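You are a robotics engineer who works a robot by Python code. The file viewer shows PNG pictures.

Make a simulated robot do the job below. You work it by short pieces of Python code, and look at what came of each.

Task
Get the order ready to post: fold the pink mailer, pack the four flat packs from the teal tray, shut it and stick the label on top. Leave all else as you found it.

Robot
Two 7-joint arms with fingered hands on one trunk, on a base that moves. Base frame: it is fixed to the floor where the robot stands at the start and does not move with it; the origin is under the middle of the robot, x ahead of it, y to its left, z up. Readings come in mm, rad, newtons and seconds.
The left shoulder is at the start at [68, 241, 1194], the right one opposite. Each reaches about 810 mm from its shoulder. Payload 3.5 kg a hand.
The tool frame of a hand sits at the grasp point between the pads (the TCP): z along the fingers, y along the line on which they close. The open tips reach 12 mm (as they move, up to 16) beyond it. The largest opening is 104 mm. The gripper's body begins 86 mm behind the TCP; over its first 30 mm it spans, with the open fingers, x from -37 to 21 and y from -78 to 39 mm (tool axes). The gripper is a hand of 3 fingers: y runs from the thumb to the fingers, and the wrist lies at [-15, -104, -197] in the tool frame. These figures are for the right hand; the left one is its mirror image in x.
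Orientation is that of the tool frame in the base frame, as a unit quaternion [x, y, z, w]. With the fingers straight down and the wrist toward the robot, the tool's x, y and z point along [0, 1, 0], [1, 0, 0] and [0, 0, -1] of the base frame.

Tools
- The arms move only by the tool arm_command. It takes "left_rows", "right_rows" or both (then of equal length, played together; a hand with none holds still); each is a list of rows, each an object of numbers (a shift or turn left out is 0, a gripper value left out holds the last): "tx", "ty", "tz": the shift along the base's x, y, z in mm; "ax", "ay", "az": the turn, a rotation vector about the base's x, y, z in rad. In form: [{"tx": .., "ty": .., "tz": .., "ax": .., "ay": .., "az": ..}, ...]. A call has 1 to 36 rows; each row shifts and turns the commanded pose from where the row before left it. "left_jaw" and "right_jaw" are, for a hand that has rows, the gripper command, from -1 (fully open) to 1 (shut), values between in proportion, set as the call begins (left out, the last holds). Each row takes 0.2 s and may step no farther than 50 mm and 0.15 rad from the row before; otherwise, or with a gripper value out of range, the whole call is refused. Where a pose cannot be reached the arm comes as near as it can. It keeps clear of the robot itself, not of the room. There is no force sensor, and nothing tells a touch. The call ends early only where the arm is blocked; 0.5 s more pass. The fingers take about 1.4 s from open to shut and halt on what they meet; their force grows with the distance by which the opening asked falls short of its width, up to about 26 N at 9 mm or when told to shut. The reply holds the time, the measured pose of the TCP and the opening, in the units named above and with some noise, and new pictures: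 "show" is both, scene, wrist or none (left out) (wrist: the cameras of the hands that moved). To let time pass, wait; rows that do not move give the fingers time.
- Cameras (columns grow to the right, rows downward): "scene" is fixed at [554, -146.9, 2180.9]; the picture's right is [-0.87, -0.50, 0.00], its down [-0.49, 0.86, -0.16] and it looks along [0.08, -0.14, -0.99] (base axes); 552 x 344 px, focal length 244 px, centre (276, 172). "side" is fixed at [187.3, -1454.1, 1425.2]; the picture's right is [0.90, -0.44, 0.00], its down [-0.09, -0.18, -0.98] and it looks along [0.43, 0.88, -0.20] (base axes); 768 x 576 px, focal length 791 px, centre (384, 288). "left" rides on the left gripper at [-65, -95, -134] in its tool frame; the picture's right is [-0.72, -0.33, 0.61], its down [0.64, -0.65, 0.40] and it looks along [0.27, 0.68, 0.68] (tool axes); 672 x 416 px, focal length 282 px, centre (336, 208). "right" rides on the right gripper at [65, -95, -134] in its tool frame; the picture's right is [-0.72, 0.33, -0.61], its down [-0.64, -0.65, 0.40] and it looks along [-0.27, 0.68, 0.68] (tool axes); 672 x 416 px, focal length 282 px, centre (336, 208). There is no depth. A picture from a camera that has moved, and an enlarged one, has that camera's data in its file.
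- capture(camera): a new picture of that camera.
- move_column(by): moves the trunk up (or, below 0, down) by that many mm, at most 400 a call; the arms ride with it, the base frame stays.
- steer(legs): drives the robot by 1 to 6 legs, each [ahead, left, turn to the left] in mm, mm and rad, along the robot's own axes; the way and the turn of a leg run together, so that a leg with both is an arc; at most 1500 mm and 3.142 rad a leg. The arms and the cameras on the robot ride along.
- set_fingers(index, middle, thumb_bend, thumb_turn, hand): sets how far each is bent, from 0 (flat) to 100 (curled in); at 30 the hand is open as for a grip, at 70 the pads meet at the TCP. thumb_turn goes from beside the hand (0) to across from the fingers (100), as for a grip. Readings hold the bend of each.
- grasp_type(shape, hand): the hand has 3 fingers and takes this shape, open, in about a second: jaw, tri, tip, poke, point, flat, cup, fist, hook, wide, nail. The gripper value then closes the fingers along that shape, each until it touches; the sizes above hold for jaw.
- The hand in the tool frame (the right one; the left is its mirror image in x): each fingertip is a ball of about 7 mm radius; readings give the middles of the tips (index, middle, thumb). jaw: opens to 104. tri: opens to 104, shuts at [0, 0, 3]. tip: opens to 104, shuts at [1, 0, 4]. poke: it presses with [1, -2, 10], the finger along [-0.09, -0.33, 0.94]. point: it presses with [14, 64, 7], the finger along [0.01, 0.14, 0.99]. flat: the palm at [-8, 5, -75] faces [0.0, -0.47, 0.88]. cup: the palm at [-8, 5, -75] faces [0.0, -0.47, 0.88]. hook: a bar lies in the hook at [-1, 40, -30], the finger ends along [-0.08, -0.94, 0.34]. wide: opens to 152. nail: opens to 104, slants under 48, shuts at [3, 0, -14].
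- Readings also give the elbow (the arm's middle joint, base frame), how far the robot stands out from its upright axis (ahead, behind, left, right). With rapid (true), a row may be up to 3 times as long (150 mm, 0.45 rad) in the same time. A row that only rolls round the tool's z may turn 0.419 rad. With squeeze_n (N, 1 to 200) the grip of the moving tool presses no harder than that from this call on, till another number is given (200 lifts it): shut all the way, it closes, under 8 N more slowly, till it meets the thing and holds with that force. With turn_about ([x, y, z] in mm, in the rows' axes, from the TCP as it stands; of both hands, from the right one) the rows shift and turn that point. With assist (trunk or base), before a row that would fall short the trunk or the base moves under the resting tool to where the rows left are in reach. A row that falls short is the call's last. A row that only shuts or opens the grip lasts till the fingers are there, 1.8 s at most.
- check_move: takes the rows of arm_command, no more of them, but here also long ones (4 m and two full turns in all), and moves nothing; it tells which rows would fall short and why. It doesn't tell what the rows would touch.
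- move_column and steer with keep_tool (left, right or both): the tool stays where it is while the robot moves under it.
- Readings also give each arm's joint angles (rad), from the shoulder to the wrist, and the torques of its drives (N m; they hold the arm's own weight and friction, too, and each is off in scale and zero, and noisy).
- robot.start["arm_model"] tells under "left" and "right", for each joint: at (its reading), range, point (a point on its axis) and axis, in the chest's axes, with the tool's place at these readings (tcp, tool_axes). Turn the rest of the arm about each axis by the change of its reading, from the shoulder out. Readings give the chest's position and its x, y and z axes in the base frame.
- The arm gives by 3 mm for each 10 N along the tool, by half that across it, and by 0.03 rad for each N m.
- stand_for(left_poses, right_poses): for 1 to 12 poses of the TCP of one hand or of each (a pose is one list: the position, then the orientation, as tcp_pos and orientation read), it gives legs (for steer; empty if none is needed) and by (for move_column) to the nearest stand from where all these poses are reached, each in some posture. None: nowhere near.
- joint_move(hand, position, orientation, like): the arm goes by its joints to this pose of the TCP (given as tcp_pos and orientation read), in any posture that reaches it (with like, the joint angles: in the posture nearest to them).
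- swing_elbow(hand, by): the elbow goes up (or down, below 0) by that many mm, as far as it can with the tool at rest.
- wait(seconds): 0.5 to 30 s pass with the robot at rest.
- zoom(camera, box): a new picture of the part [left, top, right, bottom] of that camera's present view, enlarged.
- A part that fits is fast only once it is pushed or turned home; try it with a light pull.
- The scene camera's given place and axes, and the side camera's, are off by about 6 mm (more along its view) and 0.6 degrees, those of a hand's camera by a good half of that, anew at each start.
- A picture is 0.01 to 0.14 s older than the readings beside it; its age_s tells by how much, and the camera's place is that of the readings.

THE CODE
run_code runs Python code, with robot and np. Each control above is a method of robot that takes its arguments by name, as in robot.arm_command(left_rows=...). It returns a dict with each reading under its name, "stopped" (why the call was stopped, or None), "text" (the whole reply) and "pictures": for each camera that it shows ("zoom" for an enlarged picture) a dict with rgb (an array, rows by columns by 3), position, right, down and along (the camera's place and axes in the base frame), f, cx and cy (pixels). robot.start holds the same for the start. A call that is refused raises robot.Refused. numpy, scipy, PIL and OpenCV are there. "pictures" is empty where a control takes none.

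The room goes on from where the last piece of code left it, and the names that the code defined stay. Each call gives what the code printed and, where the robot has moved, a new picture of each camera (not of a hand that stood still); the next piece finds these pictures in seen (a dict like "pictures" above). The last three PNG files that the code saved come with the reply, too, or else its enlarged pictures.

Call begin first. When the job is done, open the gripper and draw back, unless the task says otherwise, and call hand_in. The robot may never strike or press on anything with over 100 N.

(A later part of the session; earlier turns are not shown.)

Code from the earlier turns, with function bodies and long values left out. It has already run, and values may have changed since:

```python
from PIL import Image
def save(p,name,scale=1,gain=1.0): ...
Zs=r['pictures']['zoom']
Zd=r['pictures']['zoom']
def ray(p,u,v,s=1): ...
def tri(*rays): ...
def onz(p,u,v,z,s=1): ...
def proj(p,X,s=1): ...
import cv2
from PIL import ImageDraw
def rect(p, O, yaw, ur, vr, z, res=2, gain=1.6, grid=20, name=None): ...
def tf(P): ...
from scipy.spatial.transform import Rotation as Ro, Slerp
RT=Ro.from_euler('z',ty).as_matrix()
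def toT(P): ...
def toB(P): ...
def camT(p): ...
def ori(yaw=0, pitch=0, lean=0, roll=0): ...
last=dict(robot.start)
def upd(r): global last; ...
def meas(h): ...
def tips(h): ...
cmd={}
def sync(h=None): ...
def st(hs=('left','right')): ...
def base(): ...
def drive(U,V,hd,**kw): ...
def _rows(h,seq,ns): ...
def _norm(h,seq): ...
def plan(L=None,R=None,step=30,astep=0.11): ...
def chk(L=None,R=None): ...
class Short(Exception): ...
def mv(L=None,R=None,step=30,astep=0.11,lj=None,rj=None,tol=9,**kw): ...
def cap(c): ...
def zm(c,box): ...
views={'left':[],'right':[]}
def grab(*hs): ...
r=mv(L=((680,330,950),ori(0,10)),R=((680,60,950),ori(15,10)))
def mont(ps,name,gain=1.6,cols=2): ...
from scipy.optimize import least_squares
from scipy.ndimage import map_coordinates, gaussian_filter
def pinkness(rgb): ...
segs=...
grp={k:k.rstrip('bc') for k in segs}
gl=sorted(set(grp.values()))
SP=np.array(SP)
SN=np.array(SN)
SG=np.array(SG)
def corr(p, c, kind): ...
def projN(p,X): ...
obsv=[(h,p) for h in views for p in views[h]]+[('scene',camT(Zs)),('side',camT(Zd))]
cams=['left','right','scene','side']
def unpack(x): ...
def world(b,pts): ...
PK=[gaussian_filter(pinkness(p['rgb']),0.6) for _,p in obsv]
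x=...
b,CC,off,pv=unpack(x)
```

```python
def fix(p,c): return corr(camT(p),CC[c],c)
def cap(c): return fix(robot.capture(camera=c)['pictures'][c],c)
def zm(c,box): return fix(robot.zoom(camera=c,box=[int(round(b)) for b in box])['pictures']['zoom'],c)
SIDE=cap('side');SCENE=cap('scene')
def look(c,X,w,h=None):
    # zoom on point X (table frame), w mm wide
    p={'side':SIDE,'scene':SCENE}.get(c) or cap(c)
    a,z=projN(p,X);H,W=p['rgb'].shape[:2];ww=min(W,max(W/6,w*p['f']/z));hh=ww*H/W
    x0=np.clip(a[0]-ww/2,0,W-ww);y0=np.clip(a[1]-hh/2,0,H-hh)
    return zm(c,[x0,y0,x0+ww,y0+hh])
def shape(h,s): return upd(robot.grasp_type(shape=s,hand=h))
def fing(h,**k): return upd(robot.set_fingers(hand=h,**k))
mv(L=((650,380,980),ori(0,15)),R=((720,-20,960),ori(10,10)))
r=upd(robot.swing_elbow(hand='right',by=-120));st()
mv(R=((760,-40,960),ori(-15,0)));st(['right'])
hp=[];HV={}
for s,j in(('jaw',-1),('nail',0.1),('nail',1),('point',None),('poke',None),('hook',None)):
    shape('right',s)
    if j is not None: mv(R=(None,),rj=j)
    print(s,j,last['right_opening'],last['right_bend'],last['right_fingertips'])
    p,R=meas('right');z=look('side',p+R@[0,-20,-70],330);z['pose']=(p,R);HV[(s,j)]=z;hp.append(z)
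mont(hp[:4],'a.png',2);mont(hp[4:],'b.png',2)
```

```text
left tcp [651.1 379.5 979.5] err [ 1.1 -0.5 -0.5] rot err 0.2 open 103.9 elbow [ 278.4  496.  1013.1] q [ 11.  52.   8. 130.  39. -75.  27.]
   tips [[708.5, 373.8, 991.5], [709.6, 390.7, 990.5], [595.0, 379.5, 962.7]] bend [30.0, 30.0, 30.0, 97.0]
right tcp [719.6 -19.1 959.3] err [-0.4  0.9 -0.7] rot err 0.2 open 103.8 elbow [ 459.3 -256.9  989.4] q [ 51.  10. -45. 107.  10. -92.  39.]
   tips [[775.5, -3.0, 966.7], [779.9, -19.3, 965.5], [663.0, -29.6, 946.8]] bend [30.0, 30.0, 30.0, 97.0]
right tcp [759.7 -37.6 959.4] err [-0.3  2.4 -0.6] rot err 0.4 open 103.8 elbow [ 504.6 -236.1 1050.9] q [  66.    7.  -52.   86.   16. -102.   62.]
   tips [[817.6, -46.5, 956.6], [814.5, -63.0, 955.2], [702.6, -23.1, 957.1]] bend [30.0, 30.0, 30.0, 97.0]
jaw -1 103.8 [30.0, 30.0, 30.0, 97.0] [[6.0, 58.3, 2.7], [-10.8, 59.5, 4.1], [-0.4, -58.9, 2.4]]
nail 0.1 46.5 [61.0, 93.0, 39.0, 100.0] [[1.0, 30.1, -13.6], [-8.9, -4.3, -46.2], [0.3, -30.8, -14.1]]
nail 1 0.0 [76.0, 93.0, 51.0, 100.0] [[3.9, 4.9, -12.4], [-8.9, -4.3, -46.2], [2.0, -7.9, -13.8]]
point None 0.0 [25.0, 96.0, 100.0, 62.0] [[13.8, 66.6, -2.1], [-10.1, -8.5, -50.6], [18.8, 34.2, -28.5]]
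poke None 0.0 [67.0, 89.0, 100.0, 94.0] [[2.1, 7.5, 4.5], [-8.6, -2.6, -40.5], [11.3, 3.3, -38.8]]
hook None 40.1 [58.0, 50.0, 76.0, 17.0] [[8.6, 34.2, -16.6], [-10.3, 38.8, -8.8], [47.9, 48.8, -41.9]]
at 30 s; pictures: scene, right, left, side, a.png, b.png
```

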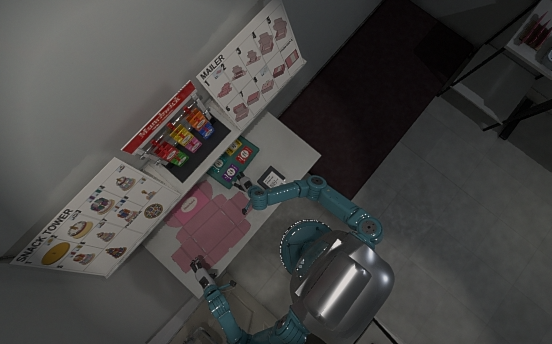

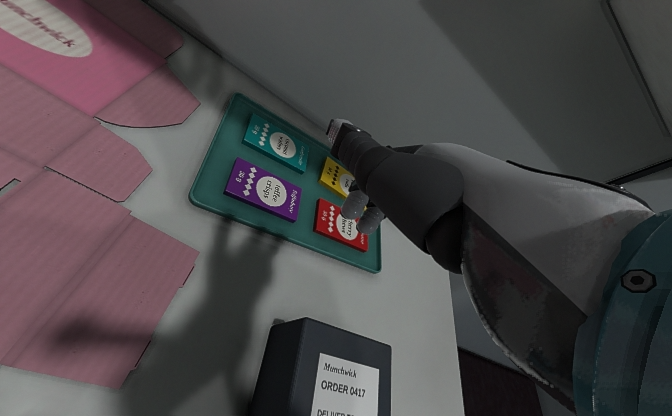

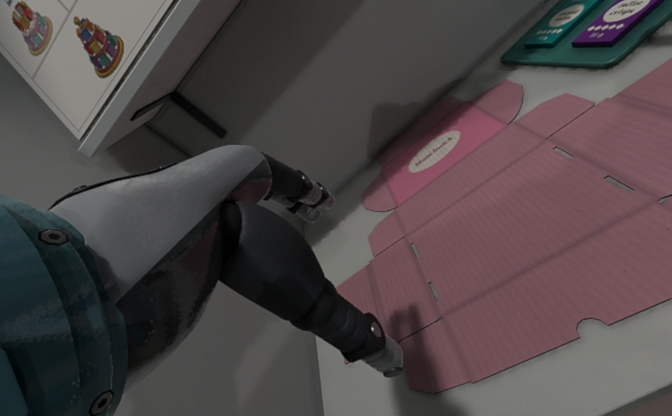

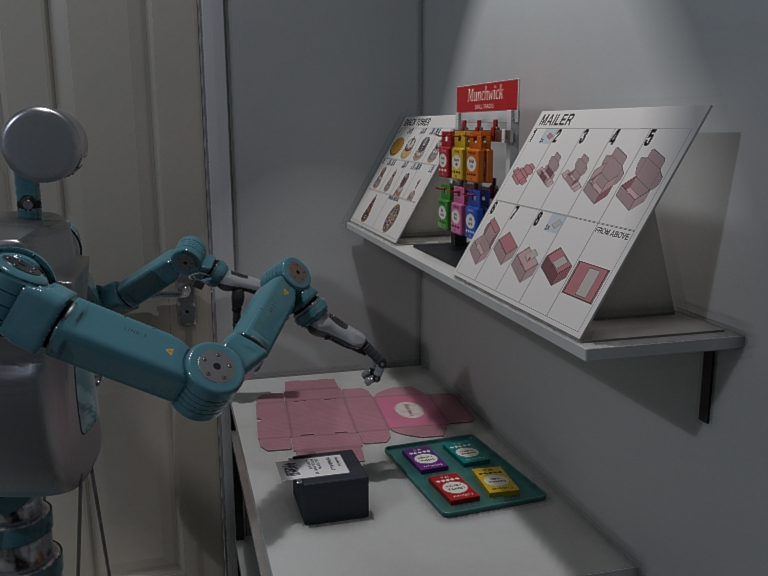

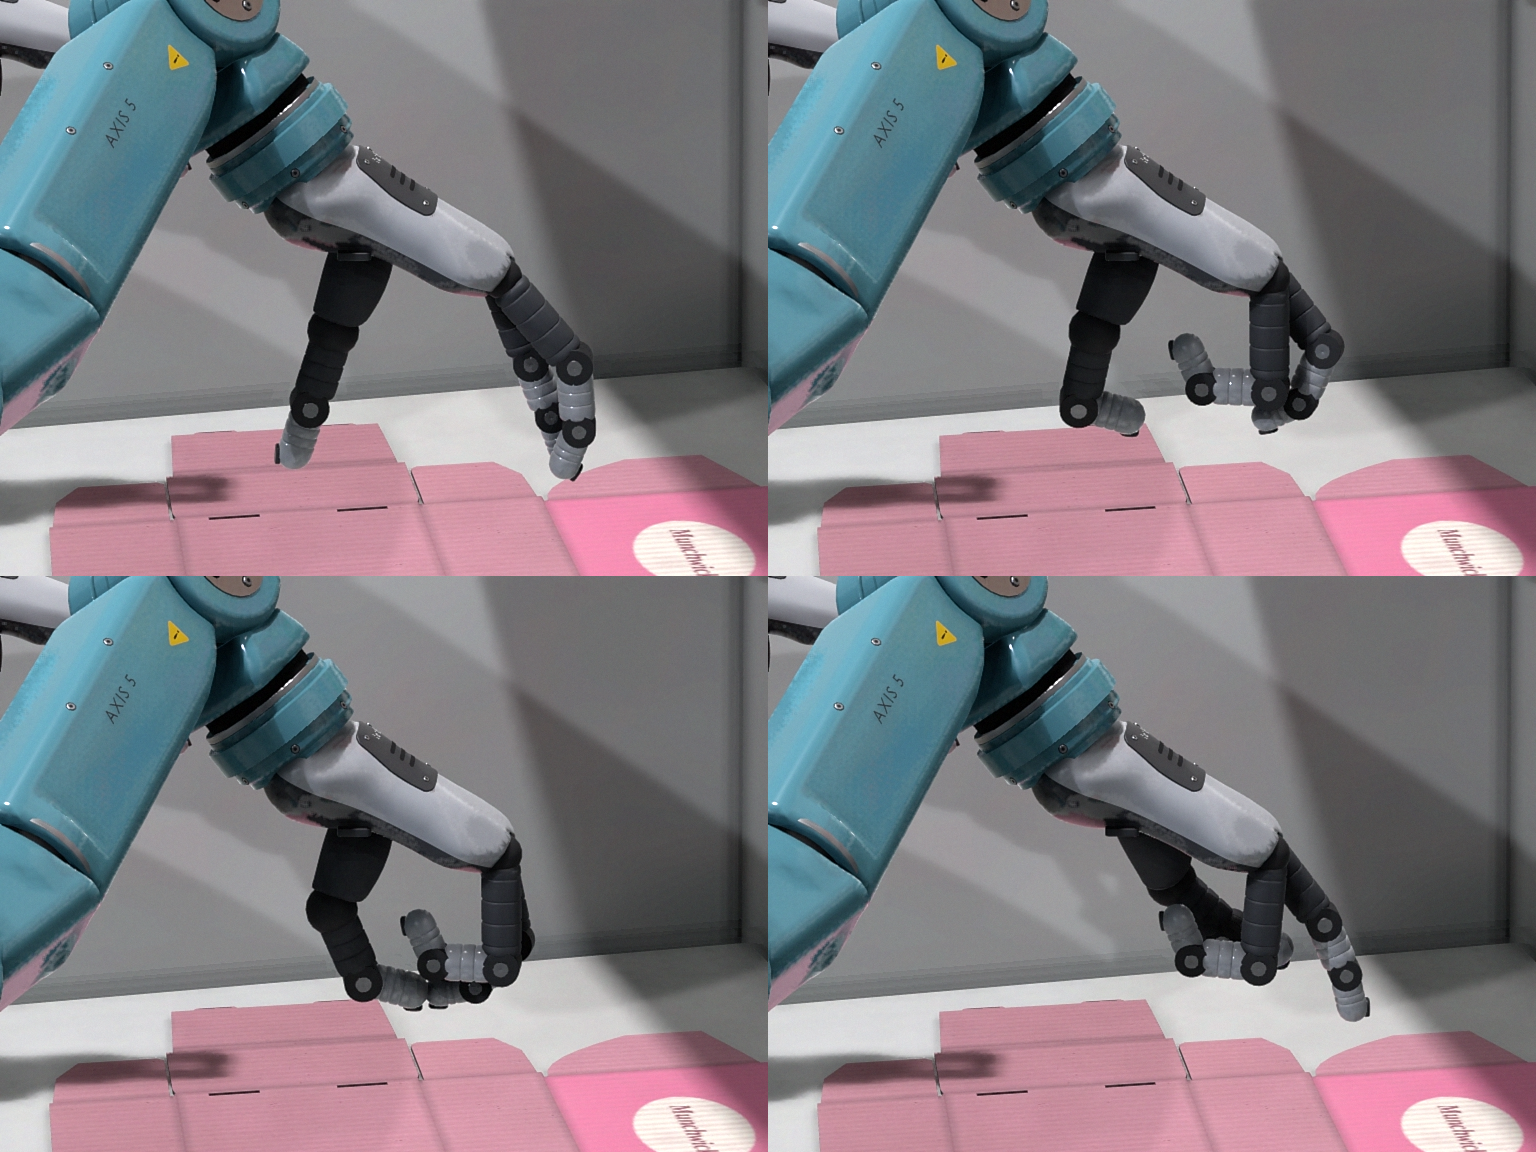

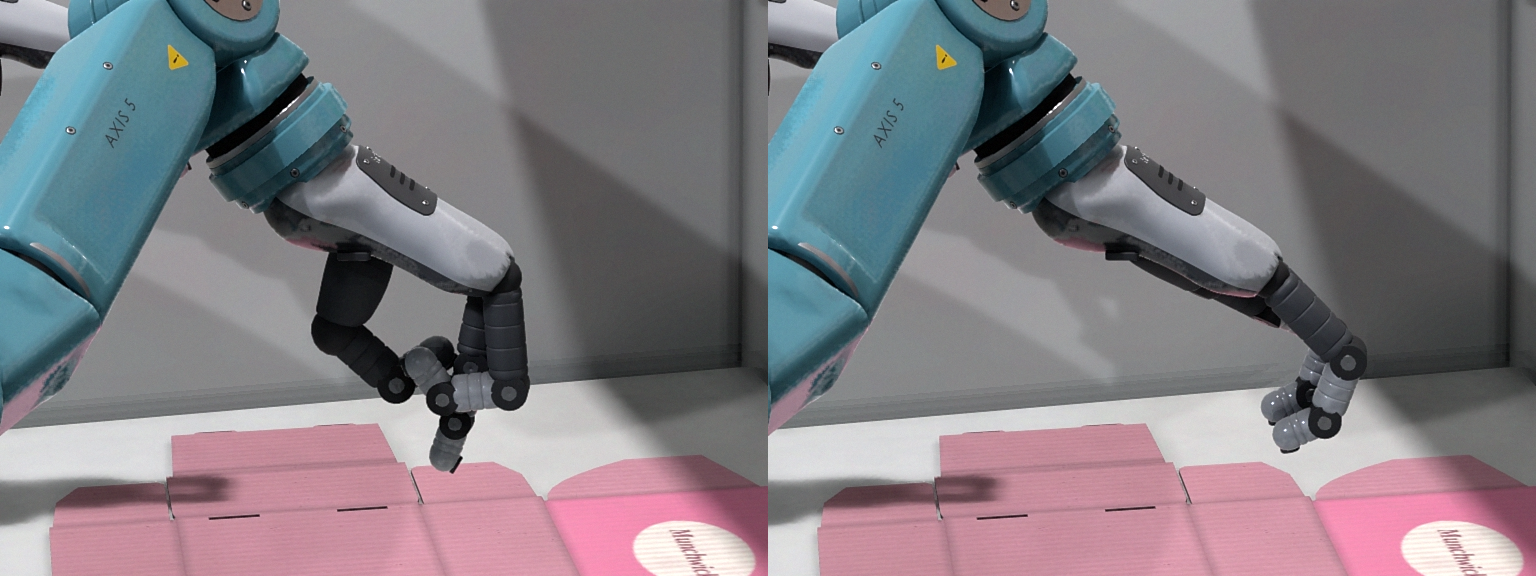

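```python
mv(L=((650,320,980),ori(0,10)))
shape('right','jaw')
drive(180,-20,0);st()
mv(R=((600,-200,1000),ori(10,15)))
sc=look('scene',(780,60,780),900)
rect(sc,(0,0),0,(540,1100),(-330,330),781,res=2,grid=20,name='a.png')
rc=cap('right');rect(rc,(0,0),0,(540,1100),(-330,330),781,res=2,grid=20,name='b.png');st()
```

```text
base [180.1 -21.1] 0.027322994948946543
left tcp [660.  281.6 980.5] err [0. 0. 0.] rot err 0.0 open 103.9 elbow [ 335.8  439.6 1002.3] q [ 25.  47.  -8. 132.  34. -88.  34.]
   tips [[718.2, 275.7, 987.7], [719.2, 292.6, 986.6], [602.7, 281.7, 968.5]] bend [30.0, 30.0, 30.0, 97.0]
right tcp [768.2 -76.4 959. ] err [0. 0. 0.] rot err 0.0 open 102.2 elbow [ 511.2 -273.3 1050.2] q [  66.    7.  -52.   86.   16. -102.   62.]
   tips [[822.0, -84.4, 954.8], [822.7, -101.7, 954.8], [710.7, -61.4, 956.9]] bend [33.0, 30.0, 31.0, 97.0]
time_s: 35.7
left_tcp_pos: [702.4, 148.3, 980.2]
left_orientation: [0.77, 0.632, 0.055, 0.068]
left_opening: 103.9
left_shape: jaw
left_bend: [30.0, 30.0, 30.0, 97.0]
left_fingertips: [[-5.8, 58.6, 3.0], [11.1, 59.4, 4.3], [0.1, -58.5, 1.9]]
left_joint angles: [0.435, 0.827, -0.141, 2.304, 0.597, -1.532, 0.599]
left_joint torques: [8.45, 7.12, 5.35, 1.84, -0.49, 0.75, 0.01]
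left_elbow: [411.8, 367.1, 1007.5]
right_tcp_pos: [571.7, -302.3, 995.8]
right_orientation: [0.726, 0.678, 0.079, 0.083]
right_opening: 102.2
right_shape: jaw
right_bend: [33.0, 30.0, 27.0, 97.0]
right_fingertips: [[6.1, 54.1, 4.2], [-10.5, 59.2, 4.2], [-0.1, -59.4, 2.1]]
right_joint angles: [0.864, 0.806, -0.803, 2.51, 0.457, -1.672, 1.026]
right_joint torques: [8.31, 2.52, 3.97, 1.92, -0.52, 0.22, 0.06]
right_elbow: [310.4, -534.0, 1042.0]
right hand out of reach, approached as far as the arm can: row 8 (row 8: joint 4 at its end (1 is at the shoulder); short by 25.0 mm and 0.052 rad)
right joints allow a turn about the tool's z of: [0.349, -4.363]
trunk travel left (down, up): [-291.0, 463.0]
robot x, y, heading: [172.6, -55.8, -0.195]
stands out: [554.0, 240.0, 537.0, 518.0]
chest position: [218.2, -62.9, 1198.9]
chest axes: [[0.9718, -0.1939, -0.1343], [0.1956, 0.9807, -0.0002], [0.1317, -0.0261, 0.9909]]
left tcp [660.2 281.9 980.2] err [ 0.2  0.4 -0.3] rot err 0.3 open 103.9 elbow [ 332.7  440.1 1007.5] q [ 25.  47.  -8. 132.  34. -88.  34.]
   tips [[718.4, 276.1, 987.5], [719.5, 293.0, 986.3], [602.9, 282.0, 968.1]] bend [30.0, 30.0, 30.0, 97.0]
right tcp [ 619.5 -185.5  995.8] err [19.5 14.5 -4.2] rot err 3.3 open 102.2 elbow [ 408.2 -463.5 1042. ] q [ 50.  46. -46. 144.  26. -96.  59.]
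   tips [[672.0, -172.7, 1004.0], [679.0, -188.5, 1005.2], [562.6, -192.9, 980.2]] bend [33.0, 30.0, 27.0, 97.0]
Traceback (most recent call last):
  File "code13", line 4, in <module>
    mv(R=((600,-200,1000),ori(10,15)))
    ~~^^^^^^^^^^^^^^^^^^^^^^^^^^^^^^^^
  File "code9", line 45, in mv
    raise Short(str(bad))
Short: ['right']
at 36 s; pictures: scene, right, left, side
```

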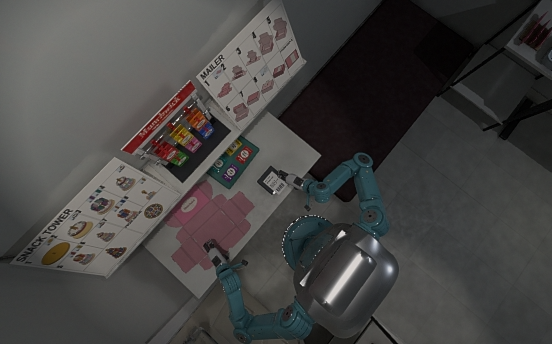

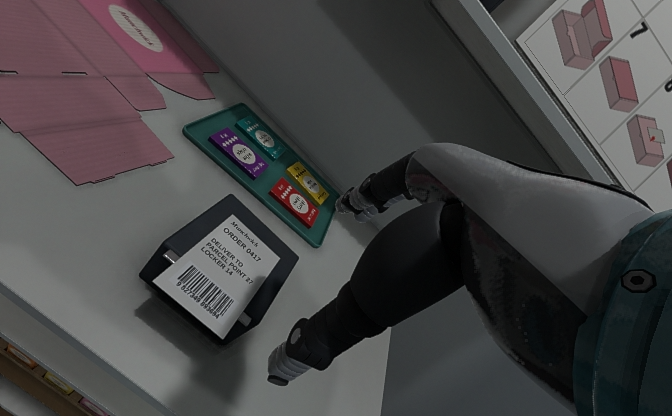

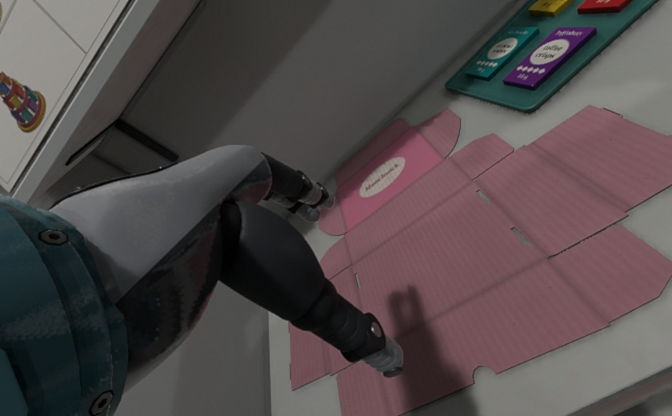

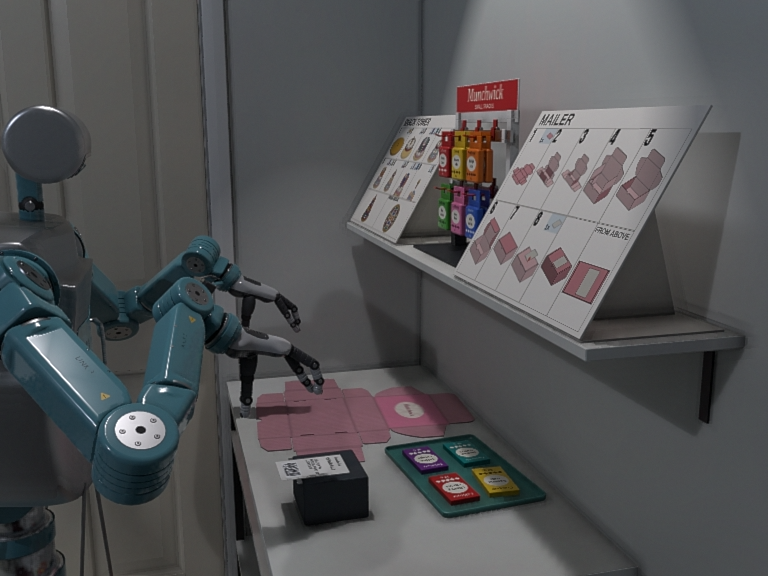

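```python
AM=robot.start['arm_model']
def chest():
    return toT(last['chest position']),RT.T@np.array(last['chest axes']).T
def fk(h,q,ch=None,full=False):
    m=AM[h];c,C=ch or chest();R=np.eye(3);t=np.zeros(3);pts=[];axs=[]
    for i in range(7):
        a=np.array(m['axis'][i]);a=a/np.linalg.norm(a);p=np.array(m['point'][i])
        pts.append(c+C@(R@p+t));axs.append(C@R@a)
        Ri=cv2.Rodrigues(a*(q[i]-m['at'][i]))[0];t=R@(p-Ri@p)+t;R=R@Ri
    P=c+C@(R@np.array(m['tcp'])+t);Q=C@R@np.array(m['tool_axes']).T
    return (P,Q,np.array(pts),np.array(axs)) if full else (P,Q)
for h in('left','right'):
    P,Q,pts,_=fk(h,last[h+'_joint angles'],full=True);print(P-meas(h)[0],np.degrees(Ro.from_matrix(Q@meas(h)[1].T).magnitude()),pts[3],toT(last[h+'_elbow']))
def ik(h,P,Q,q0=None,ch=None,it=60,qpref=None,w=0.05):
    q=np.array(last[h+'_joint angles'] if q0 is None else q0,float);rg=np.array(AM[h]['range']);ch=ch or chest()
    for k in range(it):
        p,R,pts,ax=fk(h,q,ch,True);e=np.r_[(np.array(P)-p)/300,cv2.Rodrigues(Q@R.T)[0].ravel()]
        J=np.vstack([np.cross(ax,p-pts).T/300,ax.T])
        for _ in range(2):
            Ji=J.T@np.linalg.inv(J@J.T+1e-4*np.eye(6));dq=Ji@e
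            if qpref is not None and k<it-10: dq+=(np.eye(7)-Ji@J)@(w*(qpref-q))
            sat=((q<=rg[:,0]+1e-4)&(dq<0))|((q>=rg[:,1]-1e-4)&(dq>0))
            if not sat.any():break
            J=J*(~sat)
        dq*=min(1,0.3/(abs(dq).max()+1e-9));q=np.clip(q+dq,rg[:,0],rg[:,1])
        if np.linalg.norm(e)<1e-3 and qpref is None:break
    return q,np.linalg.norm(e)
def family(h,P,Q,ch=None,n=14,show=True):
    rs=np.random.RandomState(1);rg=np.array(AM[h]['range']);out=[]
    for i in range(n):
        q0=np.array([.7,.4,-.5,1.8,.3,-1.4,.6])+rs.randn(7)*[.5,.4,.7,.3,.5,.3,.6];q0=np.clip(q0,rg[:,0],rg[:,1])
        q,e=ik(h,P,Q,q0,ch)
        if e<5e-3:
            pts=fk(h,q,ch,True)[2];out.append((pts[3],q,np.degrees(np.minimum(q-rg[:,0],rg[:,1]-q).min())))
    out.sort(key=lambda o:o[0][2])
    if show:
        for o in (out[:1]+out[len(out)//2:len(out)//2+1]+out[-1:]): print('  elbow',o[0].round(),'q',np.degrees(o[1]).round(),'margin %.0f'%o[2])
        if not out: print('  none')
    return out
sc=look('scene',(780,60,780),900);REF={'scene':sc,'side':look('side',(800,-100,800),700)}
rect(sc,(0,0),0,(540,1100),(-330,330),781,res=2,grid=20,name='a.png')
rc=cap('right');REF['right']=rc;rect(rc,(0,0),0,(540,1100),(-330,330),781,res=2,grid=20,name='b.png');
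```

```text
[-0.4 -0.1  1. ] 0.0794772530563735 [ 335.2  440.2 1006.7] [ 332.7  440.1 1007.5]
[ 0.2 -0.6  0.4] 0.252669472365934 [ 409.4 -463.5 1042.8] [ 408.2 -463.5 1042. ]
at 36 s; pictures: a.png, b.png
```

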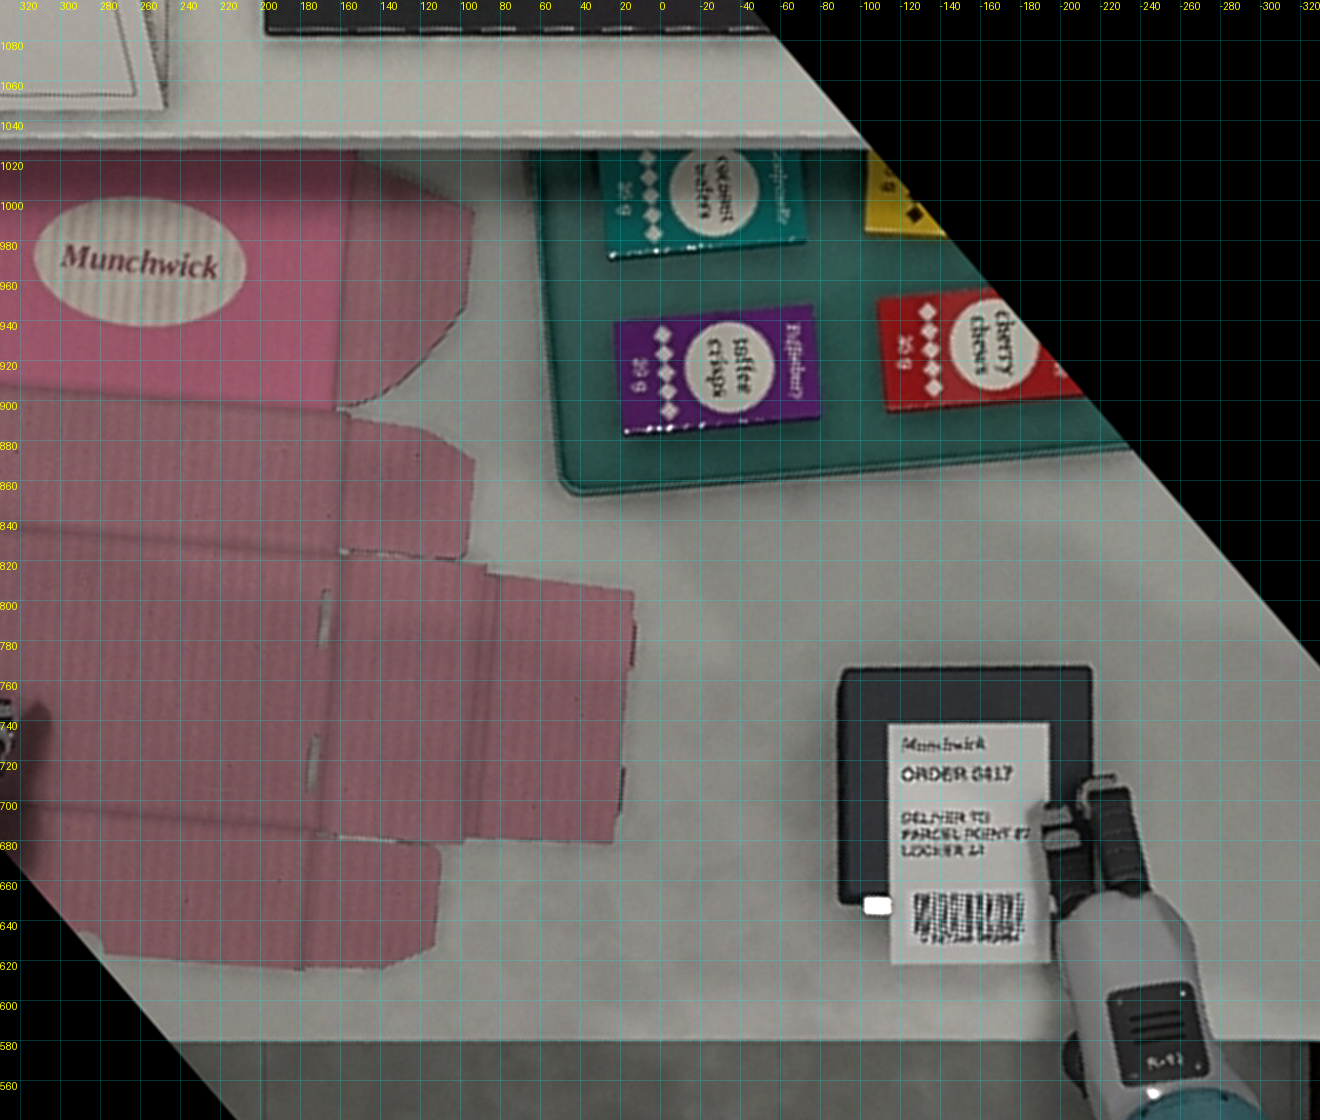

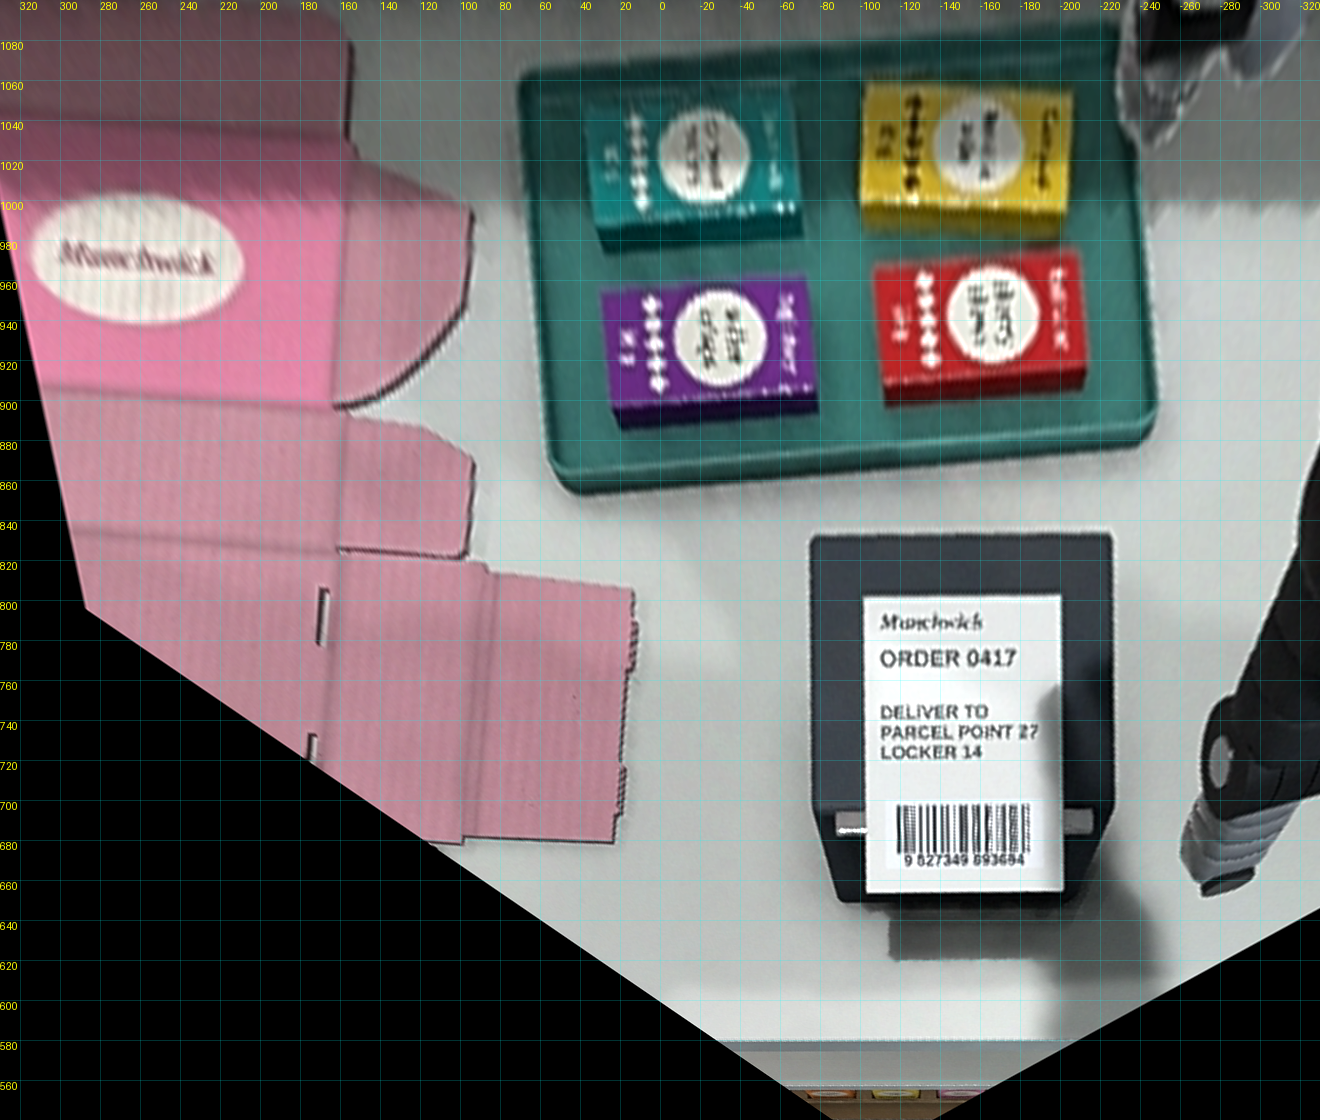

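```python
def chAt(U,V,hd=0,dz=0):
    c,C=chest();b,h=base();d=Ro.from_euler('z',np.radians(hd)-h).as_matrix()
    return np.r_[U,V,dz]+d@(c-np.r_[b,0]),d@C
def tcp(tip,off,R): return np.array(tip,float)-R@np.array(off,float)
FING={'right':np.array([-2.4,59,3.4]),'left':np.array([2.6,59,3.6])}
for U,dz in((180,0),(100,0),(100,80)):
    ch=chAt(U,-10,0,dz);print('base',U,dz)
    R=ori(0,0);print(' Ldrag');family('left',(763,277,790),R,ch)
    R=ori(60,5);print(' Rhold');family('right',tcp((720,220,788),FING['right'],R),R,ch)
    R=ori(0,25);print(' Llift');family('left',tcp((565,280,768),(0,106,-19),R),R,ch)
    R=ori(-20,10);print(' Lhold');family('left',tcp((720,280,788),FING['left'],R),R,ch)
    R=ori(20,25);print(' Rlift');family('right',tcp((565,200,768),(0,106,-19),R),R,ch)
```

```text
base 180 0
 Ldrag
  elbow [384. 303. 935.] q [ 30.  14.  -5.  85.  13. -69.   4.] margin 37
  elbow [392. 378. 974.] q [ 36.  31. -28.  85.  25. -63.  24.] margin 52
  elbow [ 420.  428. 1044.] q [ 53.  45. -62.  85.  35. -52.  46.] margin 59
 Rhold
  elbow [ 435. -132.  991.] q [ 46. -19. -41.  52.  26. -52. -21.] margin 4
  elbow [ 460. -153. 1004.] q [ 53. -14. -58.  52.  38. -47. -10.] margin 9
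  elbow [ 501. -171. 1054.] q [ 69.  -9. -91.  52.  59. -34.   7.] margin 14
 Llift
  elbow [ 51. 281. 970.] q [-39.   9.   6. 114.  27.  -7. -17.] margin 27
  elbow [ 64. 348. 984.] q [-39.  23.  -4. 114. -60. -13.  80.] margin 27
  elbow [ 279.  490. 1040.] q [ 20.  64. -95. 114. -60. -69. 125.] margin 30
 Lhold
  elbow [263. 351. 918.] q [  5.  23.   6. 105.  40. -59. -22.] margin 39
  elbow [ 295.  477. 1024.] q [ 16.  57. -32. 105.  38. -34.  19.] margin 39
  elbow [ 330.  498. 1078.] q [ 38.  66. -64. 105.  27. -26.  44.] margin 39
 Rlift
  elbow [ 271. -173.  904.] q [ 12.  -9. -80.  73. -59. -60.  82.] margin 14
  elbow [ 310. -176.  909.] q [ 20.  -8. -91.  73. -50. -68.  88.] margin 15
  elbow [ 403. -144.  960.] q [  45.  -16. -122.   73.  -21.  -83.  110.] margin 7
base 100 0
 Ldrag
  elbow [379. 285. 987.] q [ 48.  11.  -7.  57.  13. -59.  -0.] margin 34
  elbow [ 382.  328. 1006.] q [ 51.  21. -30.  57.  27. -55.  13.] margin 44
  elbow [ 396.  366. 1051.] q [ 63.  31. -63.  57.  44. -46.  30.] margin 54
 Rhold
  none
 Llift
  elbow [ 34. 273. 927.] q [-24.   7.   7. 109.  22. -16. -13.] margin 30
  elbow [ 62. 388. 958.] q [-22.  32. -15. 109. -43. -23.  73.] margin 35
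  elbow [ 214.  482. 1031.] q [ 23.  61. -83. 109. -51. -58. 119.] margin 35
 Lhold
  elbow [262. 341. 930.] q [ 22.  21.   1.  87.  39. -58. -25.] margin 44
  elbow [ 277.  440. 1005.] q [ 32.  47. -36.  87.  49. -37.   3.] margin 57
  elbow [ 305.  467. 1063.] q [ 51.  56. -69.  87.  47. -25.  24.] margin 57
 Rlift
  elbow [ 207. -151.  913.] q [ 13. -14. -64.  66. -61. -46.  75.] margin 9
  elbow [ 176. -133.  917.] q [  6. -18. -53.  66. -69. -38.  69.] margin 5
  elbow [ 341. -153.  968.] q [  48.  -13. -114.   66.  -21.  -71.  106.] margin 10
base 100 80
 Ldrag
  elbow [ 396.  270. 1083.] q [ 52.   8.  -6.  32.  13. -39.  -6.] margin 30
  elbow [ 399.  293. 1092.] q [ 55.  15. -33.  32.  31. -36.   6.] margin 30
  elbow [ 409.  310. 1112.] q [ 61.  20. -66.  32.  51. -30.  19.] margin 30
 Rhold
  none
 Llift
  elbow [ 66. 290. 996.] q [-18.  11.  -0.  87.  25.  -0. -14.] margin 34
  elbow [ 66. 290. 996.] q [-18.  11.  -1.  87. -70.  -0.  81.] margin 34
  elbow [ 216.  442. 1064.] q [ 20.  49. -83.  87. -61. -53. 130.] margin 42
 Lhold
  elbow [ 266.  329. 1007.] q [ 22.  19.  -2.  70.  45. -44. -36.] margin 42
  elbow [ 301.  426. 1086.] q [ 39.  44. -57.  70.  54. -19.   4.] margin 67
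  elbow [ 325.  437. 1118.] q [ 51.  48. -80.  70.  42. -11.  29.] margin 67
 Rlift
  elbow [ 245. -105. 1022.] q [ 24. -23. -79.  29. -70. -44. 112.] margin 0
  elbow [ 246. -105. 1022.] q [ 24. -23. -79.  29. -69. -44. 112.] margin 0
  elbow [ 264. -105. 1028.] q [  30.  -23. -101.   29.  -49.  -50.  117.] margin 0
at 36 s; pictures: none, as the robot has not moved
```

```python
for U,V,hd,dz in((180,50,15,0),(200,30,25,0),(200,60,20,50)):
    ch=chAt(U,V,hd,dz);print('base',U,V,hd,dz)
    R=ori(0,0);print(' Ldrag');family('left',(763,277,790),R,ch)
    R=ori(60,5);print(' Rhold');family('right',tcp((720,220,788),FING['right'],R),R,ch)
    R=ori(0,25);print(' Llift');family('left',tcp((565,280,768),(0,106,-19),R),R,ch)
    R=ori(-50,10);print(' Lhold');family('left',tcp((720,280,788),FING['left'],R),R,ch)
    R=ori(20,25);print(' Rlift');family('right',tcp((565,200,768),(0,106,-19),R),R,ch)
```

```text
base 180 50 15 0
 Ldrag
  elbow [381. 320. 969.] q [ 44.  -4. -22.  65.   5. -63.   7.] margin 19
  elbow [387. 361. 982.] q [ 49.   4. -38.  65.  15. -61.  19.] margin 27
  elbow [ 413.  416. 1039.] q [ 64.  15. -73.  65.  34. -52.  41.] margin 38
 Rhold
  elbow [ 440. -132.  927.] q [ 30.   3. -29.  87.  25. -65. -16.] margin 26
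  elbow [ 483. -173.  951.] q [ 39.  14. -46.  87.  33. -58.  -2.] margin 37
  elbow [ 555. -203. 1030.] q [ 61.  25. -81.  87.  40. -42.  25.] margin 48
 Llift
  elbow [ 35. 318. 931.] q [-25.  12. -16. 111. -16. -16.  18.] margin 33
  elbow [ 58. 399. 937.] q [-17.  28. -32. 111. -47. -26.  64.] margin 33
  elbow [211. 517. 986.] q [ 30.  47. -96. 111. -51. -62. 106.] margin 33
 Lhold
  elbow [325. 413. 954.] q [ 37.  15. -18.  72.  61. -69. -58.] margin 38
  elbow [ 334.  487. 1012.] q [ 51.  32. -56.  72.  87. -47. -51.] margin 55
  elbow [ 357.  512. 1067.] q [ 67.  37. -86.  72. 111. -31. -55.] margin 53
 Rlift
  elbow [ 304. -179.  894.] q [  5.   8. -72.  93. -62. -67.  83.] margin 31
  elbow [ 357. -177.  898.] q [ 16.  10. -85.  93. -53. -77.  90.] margin 33
  elbow [134. -76. 962.] q [-29. -23. -26.  93. -99. -18.  71.] margin 0
base 200 30 25 0
 Ldrag
  elbow [379. 303. 991.] q [ 49. -11. -27.  54.   7. -58.   4.] margin 12
  elbow [ 383.  337. 1002.] q [ 54.  -4. -44.  54.  19. -56.  15.] margin 19
  elbow [ 400.  381. 1046.] q [ 67.   4. -76.  54.  39. -48.  33.] margin 27
 Rhold
  elbow [ 462. -148.  911.] q [ 21.   8. -23. 100.  21. -67. -10.] margin 31
  elbow [ 524. -195.  944.] q [ 31.  23. -42. 100.  27. -59.  10.] margin 44
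  elbow [ 601. -215. 1022.] q [ 54.  36. -76. 100.  30. -47.  37.] margin 44
 Llift
  elbow [ 32. 273. 921.] q [-20.  11. -17. 109.  15. -18. -15.] margin 34
  elbow [ 47. 376. 932.] q [-10.  30. -39. 109. -36. -23.  54.] margin 35
  elbow [155. 490. 980.] q [ 30.  45. -92. 109. -50. -50. 100.] margin 35
 Lhold
  elbow [329. 388. 972.] q [ 45.   7. -24.  60.  61. -69. -65.] margin 30
  elbow [ 330.  447. 1013.] q [ 56.  20. -58.  60.  89. -52. -60.] margin 43
  elbow [ 347.  474. 1064.] q [ 70.  24. -88.  60. 117. -37. -65.] margin 47
 Rlift
  elbow [ 370. -175.  894.] q [  7.   9. -76.  94. -61. -79.  90.] margin 32
  elbow [ 318. -179.  897.] q [ -4.   5. -63.  94. -70. -69.  85.] margin 28
  elbow [ 172. -108.  964.] q [ -30.  -22.  -27.   94. -106.  -28.   83.] margin 1
base 200 60 20 50
 Ldrag
  elbow [ 382.  315. 1021.] q [ 43. -10. -24.  53.   2. -52.   7.] margin 13
  elbow [ 388.  351. 1031.] q [ 48.  -2. -43.  53.  13. -51.  19.] margin 21
  elbow [ 414.  396. 1074.] q [ 62.   6. -78.  53.  32. -44.  41.] margin 29
 Rhold
  elbow [ 439. -135.  959.] q [ 20.   7. -25.  90.  24. -58. -18.] margin 30
  elbow [ 501. -184.  991.] q [ 32.  22. -47.  90.  29. -50.   4.] margin 45
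  elbow [ 573. -201. 1058.] q [ 53.  31. -80.  90.  30. -38.  33.] margin 54
 Llift
  elbow [ 53. 322. 971.] q [-20.  12. -23.  98. -42.  -8.  44.] margin 35
  elbow [ 52. 290. 972.] q [-22.   6. -16.  98.   9.  -6. -13.] margin 29
  elbow [ 201.  497. 1008.] q [ 28.  39. -98.  98. -57. -57. 111.] margin 46
 Lhold
  elbow [ 329.  409. 1002.] q [ 38.  10. -25.  61.  63. -62. -66.] margin 33
  elbow [ 341.  473. 1048.] q [ 51.  24. -62.  61.  92. -43. -61.] margin 47
  elbow [ 431.  464. 1176.] q [  89.   14. -147.   61.   43.   24.   50.] margin 0
 Rlift
  elbow [ 346. -164.  944.] q [  6.   9. -76.  84. -65. -70.  98.] margin 32
  elbow [ 288. -161.  949.] q [ -6.   5. -59.  84. -77. -58.  93.] margin 28
  elbow [ 171.  -74. 1006.] q [-28. -22. -20.  84.  52.  21. -74.] margin 1
at 36 s; pictures: none, as the robot has not moved
```

```python
mv(L=((720,190,940),ori(0,10)),R=((700,-160,980),ori(15,10)),rj=-1)
upd(robot.swing_elbow(hand='left',by=-60));st()
upd(robot.move_column(by=30));sync()
drive(190,50,15);st();print(last['stands out'],chest()[0])
```

```text
left tcp [719.5 190.4 939.5] err [-0.5  0.4 -0.5] rot err 0.2 open 103.9 elbow [386.4 261.9 923.3] q [ 30.   9.  -9. 118.   4. -92.  12.]
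   tips [[777.8, 184.7, 946.7], [778.8, 201.6, 945.5], [662.2, 190.3, 927.5]] bend [30.0, 30.0, 30.0, 97.0]
right tcp [ 700.4 -159.7  980.3] err [0.4 0.3 0.3] rot err 0.1 open 102.2 elbow [ 442.3 -431.3 1041. ] q [ 56.  39. -47. 122.  33. -83.  44.]
   tips [[750.9, -139.7, 985.6], [760.1, -154.5, 986.4], [644.3, -174.9, 967.9]] bend [33.0, 30.0, 27.0, 97.0]
base [189.3  52.3] 15.038817227376516
left tcp [658.7 395.9 969.7] err [0. 0. 0.] rot err 0.0 open 103.9 elbow [313.3 375.8 958.1] q [ 29.   9.  -9. 116.   4. -91.  12.]
   tips [[716.3, 405.6, 977.0], [712.9, 422.2, 975.8], [603.4, 380.9, 957.6]] bend [30.0, 30.0, 30.0, 97.0]
right tcp [ 728.7   53.  1011.6] err [0. 0. 0.] rot err 0.0 open 102.2 elbow [ 532.3 -252.4 1042.4] q [ 48.  31. -38. 120.  29. -88.  35.]
   tips [[772.4, 85.4, 1016.8], [785.0, 73.5, 1017.7], [678.4, 23.8, 999.2]] bend [33.0, 30.0, 27.0, 97.0]
[615.0, 240.0, 338.0, 456.0] [ 227.4   62.  1226.5]
at 42 s; pictures: scene, right, left, side
```

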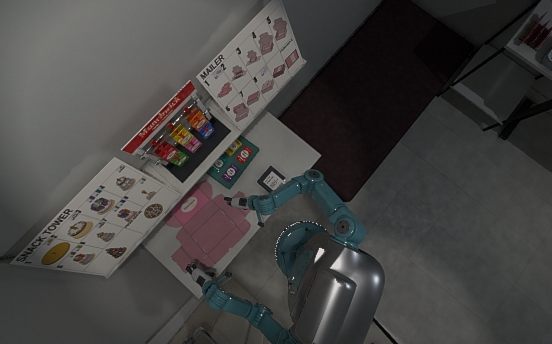

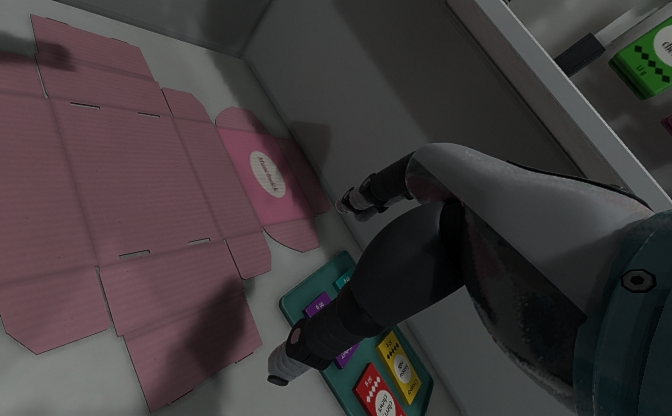

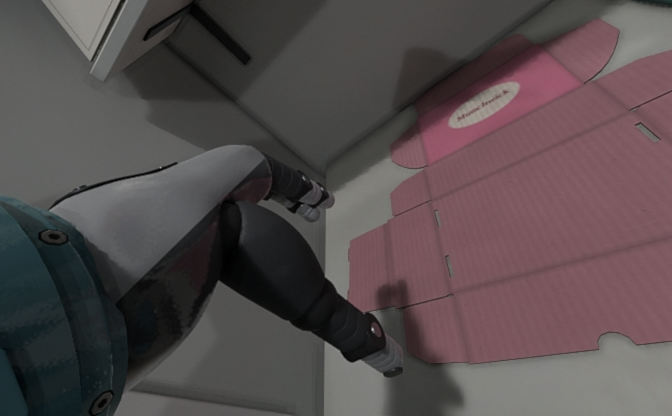

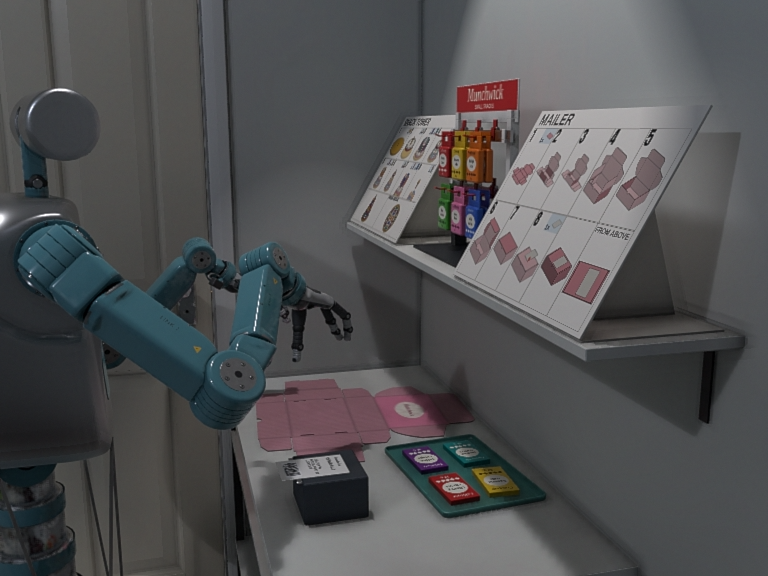

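```python
def wrench(h,t0):
    P,Q,pts,ax=fk(h,last[h+'_joint angles'],full=True);J=np.cross(ax,P-pts)/1000
    dt=np.array(last[h+'_joint torques'])-t0
    return -np.linalg.lstsq(J[:6],dt[:6],rcond=None)[0]
def probe(h,d,n,show=True):
    t0=np.array(last[h+'_joint torques'])
    for i in range(n):
        mv(**{h[0].upper():(cmd[h][0]+np.array(d,float),)})
        print(cmd[h][0],'err',meas(h)[0]-cmd[h][0],'F',wrench(h,t0),'tipz',tips(h)[:,2],last[h+'_bend'])
Rl=ori(-4.8,-1)
mv(L=[((763,277,880),Rl),((763,277,805),Rl)],R=((680,-20,960),ori(40,5)))
mv(L=((763,277,798),Rl))
probe('left',(0,0,-1.5),7)
```

```text
[763.  277.  796.5] err [-1.3 -0.2 -0.2] F [-1.8  0.4  1.3] tipz [792.1 790.8 795.6] [30.0, 30.0, 30.0, 97.0]
[763. 277. 795.] err [-2.4 -1.3 -0.6] F [-1.2  1.9  4. ] tipz [790.7 789.3 793.2] [30.0, 30.0, 30.0, 97.0]
[763.  277.  793.5] err [-1.9 -1.4  0.5] F [-0.3  1.5  4.7] tipz [790.5 789.2 792.6] [30.0, 30.0, 30.0, 97.0]
[763. 277. 792.] err [-0.2 -1.1  2.9] F [1.  1.7 5.1] tipz [791.7 790.8 793.2] [30.0, 31.0, 30.0, 97.0]
[763.  277.  790.5] err [ 0.3 -1.   4.7] F [1.2 2.7 6.2] tipz [792.2 791.4 793.3] [30.0, 31.0, 30.0, 97.0]
[763. 277. 789.] err [0.5 0.1 4.7] F [-1.5  2.5  8.7] tipz [790.9 791.3 791.5] [30.0, 31.0, 30.0, 97.0]
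[763.  277.  787.5] err [ 1.5 -0.8  6.1] F [2.9 1.8 7.9] tipz [791.2 790.3 791.1] [30.0, 30.0, 30.0, 97.0]
at 50 s; pictures: scene, right, left, side
```

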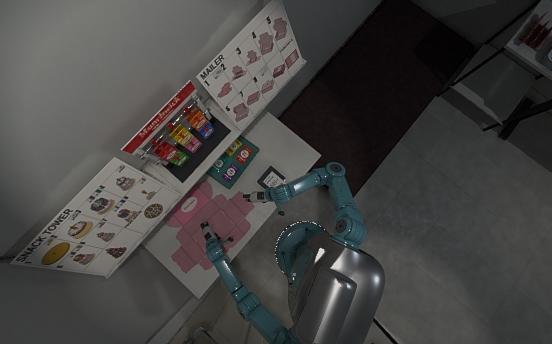

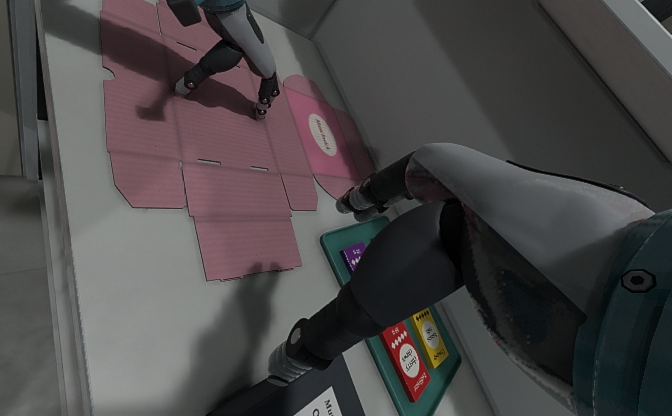

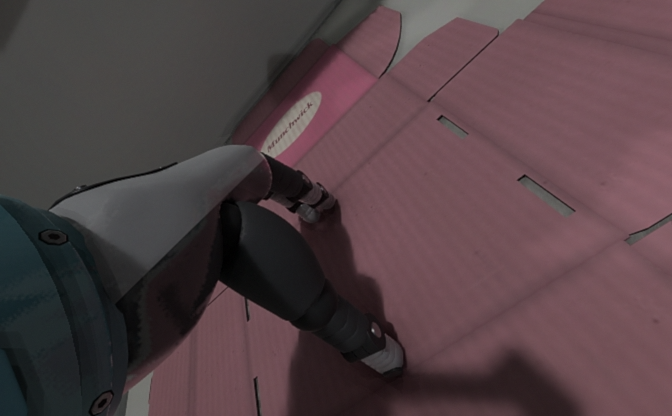

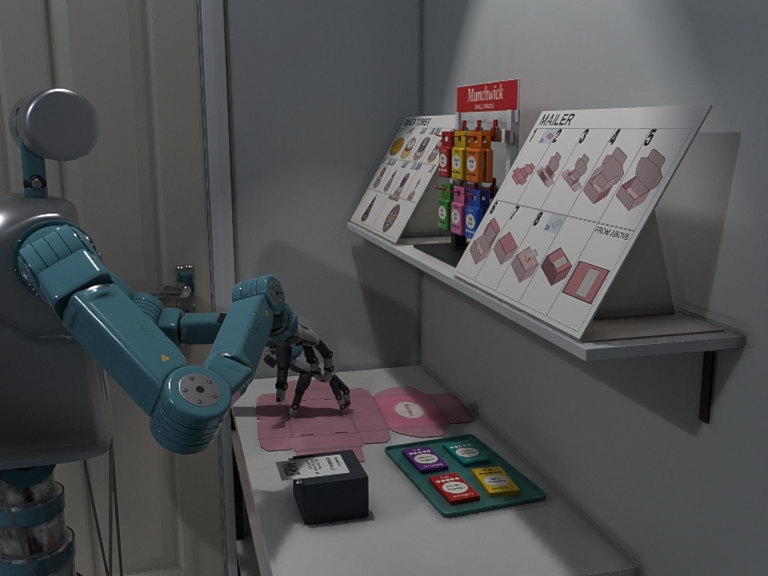

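```python
mv(L=[((700,268,787.5),ori(-1,-1)),((675,250,787.5),ori(0,-1))],step=10,tol=14);st(['left'])
# articulated model
def hinge(p,a,ang):
    M=np.eye(4);R=Ro.from_rotvec(np.array(a,float)*np.radians(ang)).as_matrix();M[:3,:3]=R;M[:3,3]=np.array(p)-R@np.array(p,float);return M
def mir(pts,m): return [(u,v*m) for u,v in pts]
PAN={'base':(None,None,None,[(-69,-112),(69,-112),(69,112),(-69,112)]),
 'F':('base',(-69,0,0),(0,1,0),[(-69,-110.5),(-69,110.5),(-139.7,110.5),(-139.7,10),(-132.5,7),(-129.5,0),(-132.5,-7),(-139.7,-10),(-139.7,-110.5)]),
 'B':('base',(69,0,0),(0,-1,0),[(69,-110.5),(69,110.5),(140,110.5),(140,-110.5)]),
 'L':('B',(140,0,0),(0,-1,0),[(140,-101.5),(140,101.5),(274,101.5),(274,-101.5)]),
 'T':('L',(274,0,0),(0,-1,0),[(274,-98),(274,98),(320,97),(333,91),(338.7,78),(338.7,-78),(333,-91),(320,-97)])}
for s,m in(('l',1),('r',-1)):
    PAN['Fe'+s]=('F',(0,110.5*m,0),(m,0,0),mir([(-71.5,110.5),(-71.5,170),(-76,174.5),(-122,174.5),(-134.6,151),(-138,110.5)],m))
    PAN['Be'+s]=('B',(0,110.5*m,0),(m,0,0),mir([(71.5,110.5),(71.5,170),(76,174.5),(122,174.5),(134.6,151),(138,110.5)],m))
    PAN['S'+s]=('base',(0,112*m,0),(m,0,0),mir([(-70,112),(70,112),(70,184),(-70,184)],m))
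    PAN['R'+s]=('S'+s,(0,184*m,0),(m,0,0),mir([(-66,184),(66,184),(66,190.5),(-66,190.5)],m))
    PAN['I'+s]=('R'+s,(0,190.5*m,0),(m,0,0),mir([(-66,190.5),(66,190.5),(63.7,259.8),(-63.7,259.8)],m))
    PAN['W'+s]=('L',(0,101.5*m,0),(m,0,0),mir([(141,101.5),(146,118),(158,135),(180,153),(200,163.6),(244,163.6),(267,103)],m))
BOX=dict(U=675.,V=250.,yaw=0.,z=781.,rx=0.,ry=0.,**{k:0. for k in PAN if k!='base'})
def frames(S):
    M=np.eye(4);M[:3,:3]=Ro.from_euler('xyz',[S['rx'],S['ry'],S['yaw']],degrees=True).as_matrix();M[:3,3]=[S['U'],S['V'],S['z']];Fm={'base':M}
    for k,(par,p,a,_) in PAN.items():
        if par: Fm[k]=Fm[par]@hinge(p,a,S[k])
    return Fm
def W(k,u,v,n=0,S=None,**over):
    S=dict(S or BOX,**over);return (frames(S)[k]@[u,v,n,1])[:3]
def overlay(p,S=None,gain=1.7,scale=1.0,pts=(),wire=True):
    S=S or BOX;Fm=frames(S);im=Image.fromarray(np.clip(p['rgb']*float(gain),0,255).astype(np.uint8))
    if scale!=1: im=im.resize((int(im.width*scale),int(im.height*scale)),Image.LANCZOS)
    d=ImageDraw.Draw(im,'RGBA')
    if wire:
      for k,(_,_,_,poly) in PAN.items():
        P=np.array([(Fm[k]@[u,v,0,1])[:3] for u,v in poly+poly[:1]])
        for a,b in zip(P[:-1],P[1:]):
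            X=a+(b-a)*np.linspace(0,1,9)[:,None];xy,z=projN(p,X);xy=xy*scale
            for i in range(8):
                if z[i]>15 and z[i+1]>15: d.line([*xy[i],*xy[i+1]],fill=(0,255,0,170))
    for X in pts:
        xy,z=projN(p,X);xy=xy*scale
        if z>10: d.ellipse([xy[0]-3,xy[1]-3,xy[0]+3,xy[1]+3],outline=(255,255,0))
    return im
def show(ps,name='a.png',S=None,cols=2,**k): mont([overlay(p,S,**k) for p in ps],name,cols=cols)
show([look('scene',(720,250,790),700),look('side',(720,250,790),650),cap('left'),cap('right')])
```

```text
left tcp [677.7 250.  793.9] err [ 2.7 -0.   6.4] rot err 1.8 open 103.9 elbow [314.1 377.8 965.9] q [ 32.  12. -42.  89.   8. -67.  29.]
   tips [[737.5, 242.8, 792.0], [736.5, 261.7, 791.3], [617.8, 250.6, 792.0]] bend [30.0, 30.0, 30.0, 97.0]
at 52 s; pictures: scene, left, side, a.png
```

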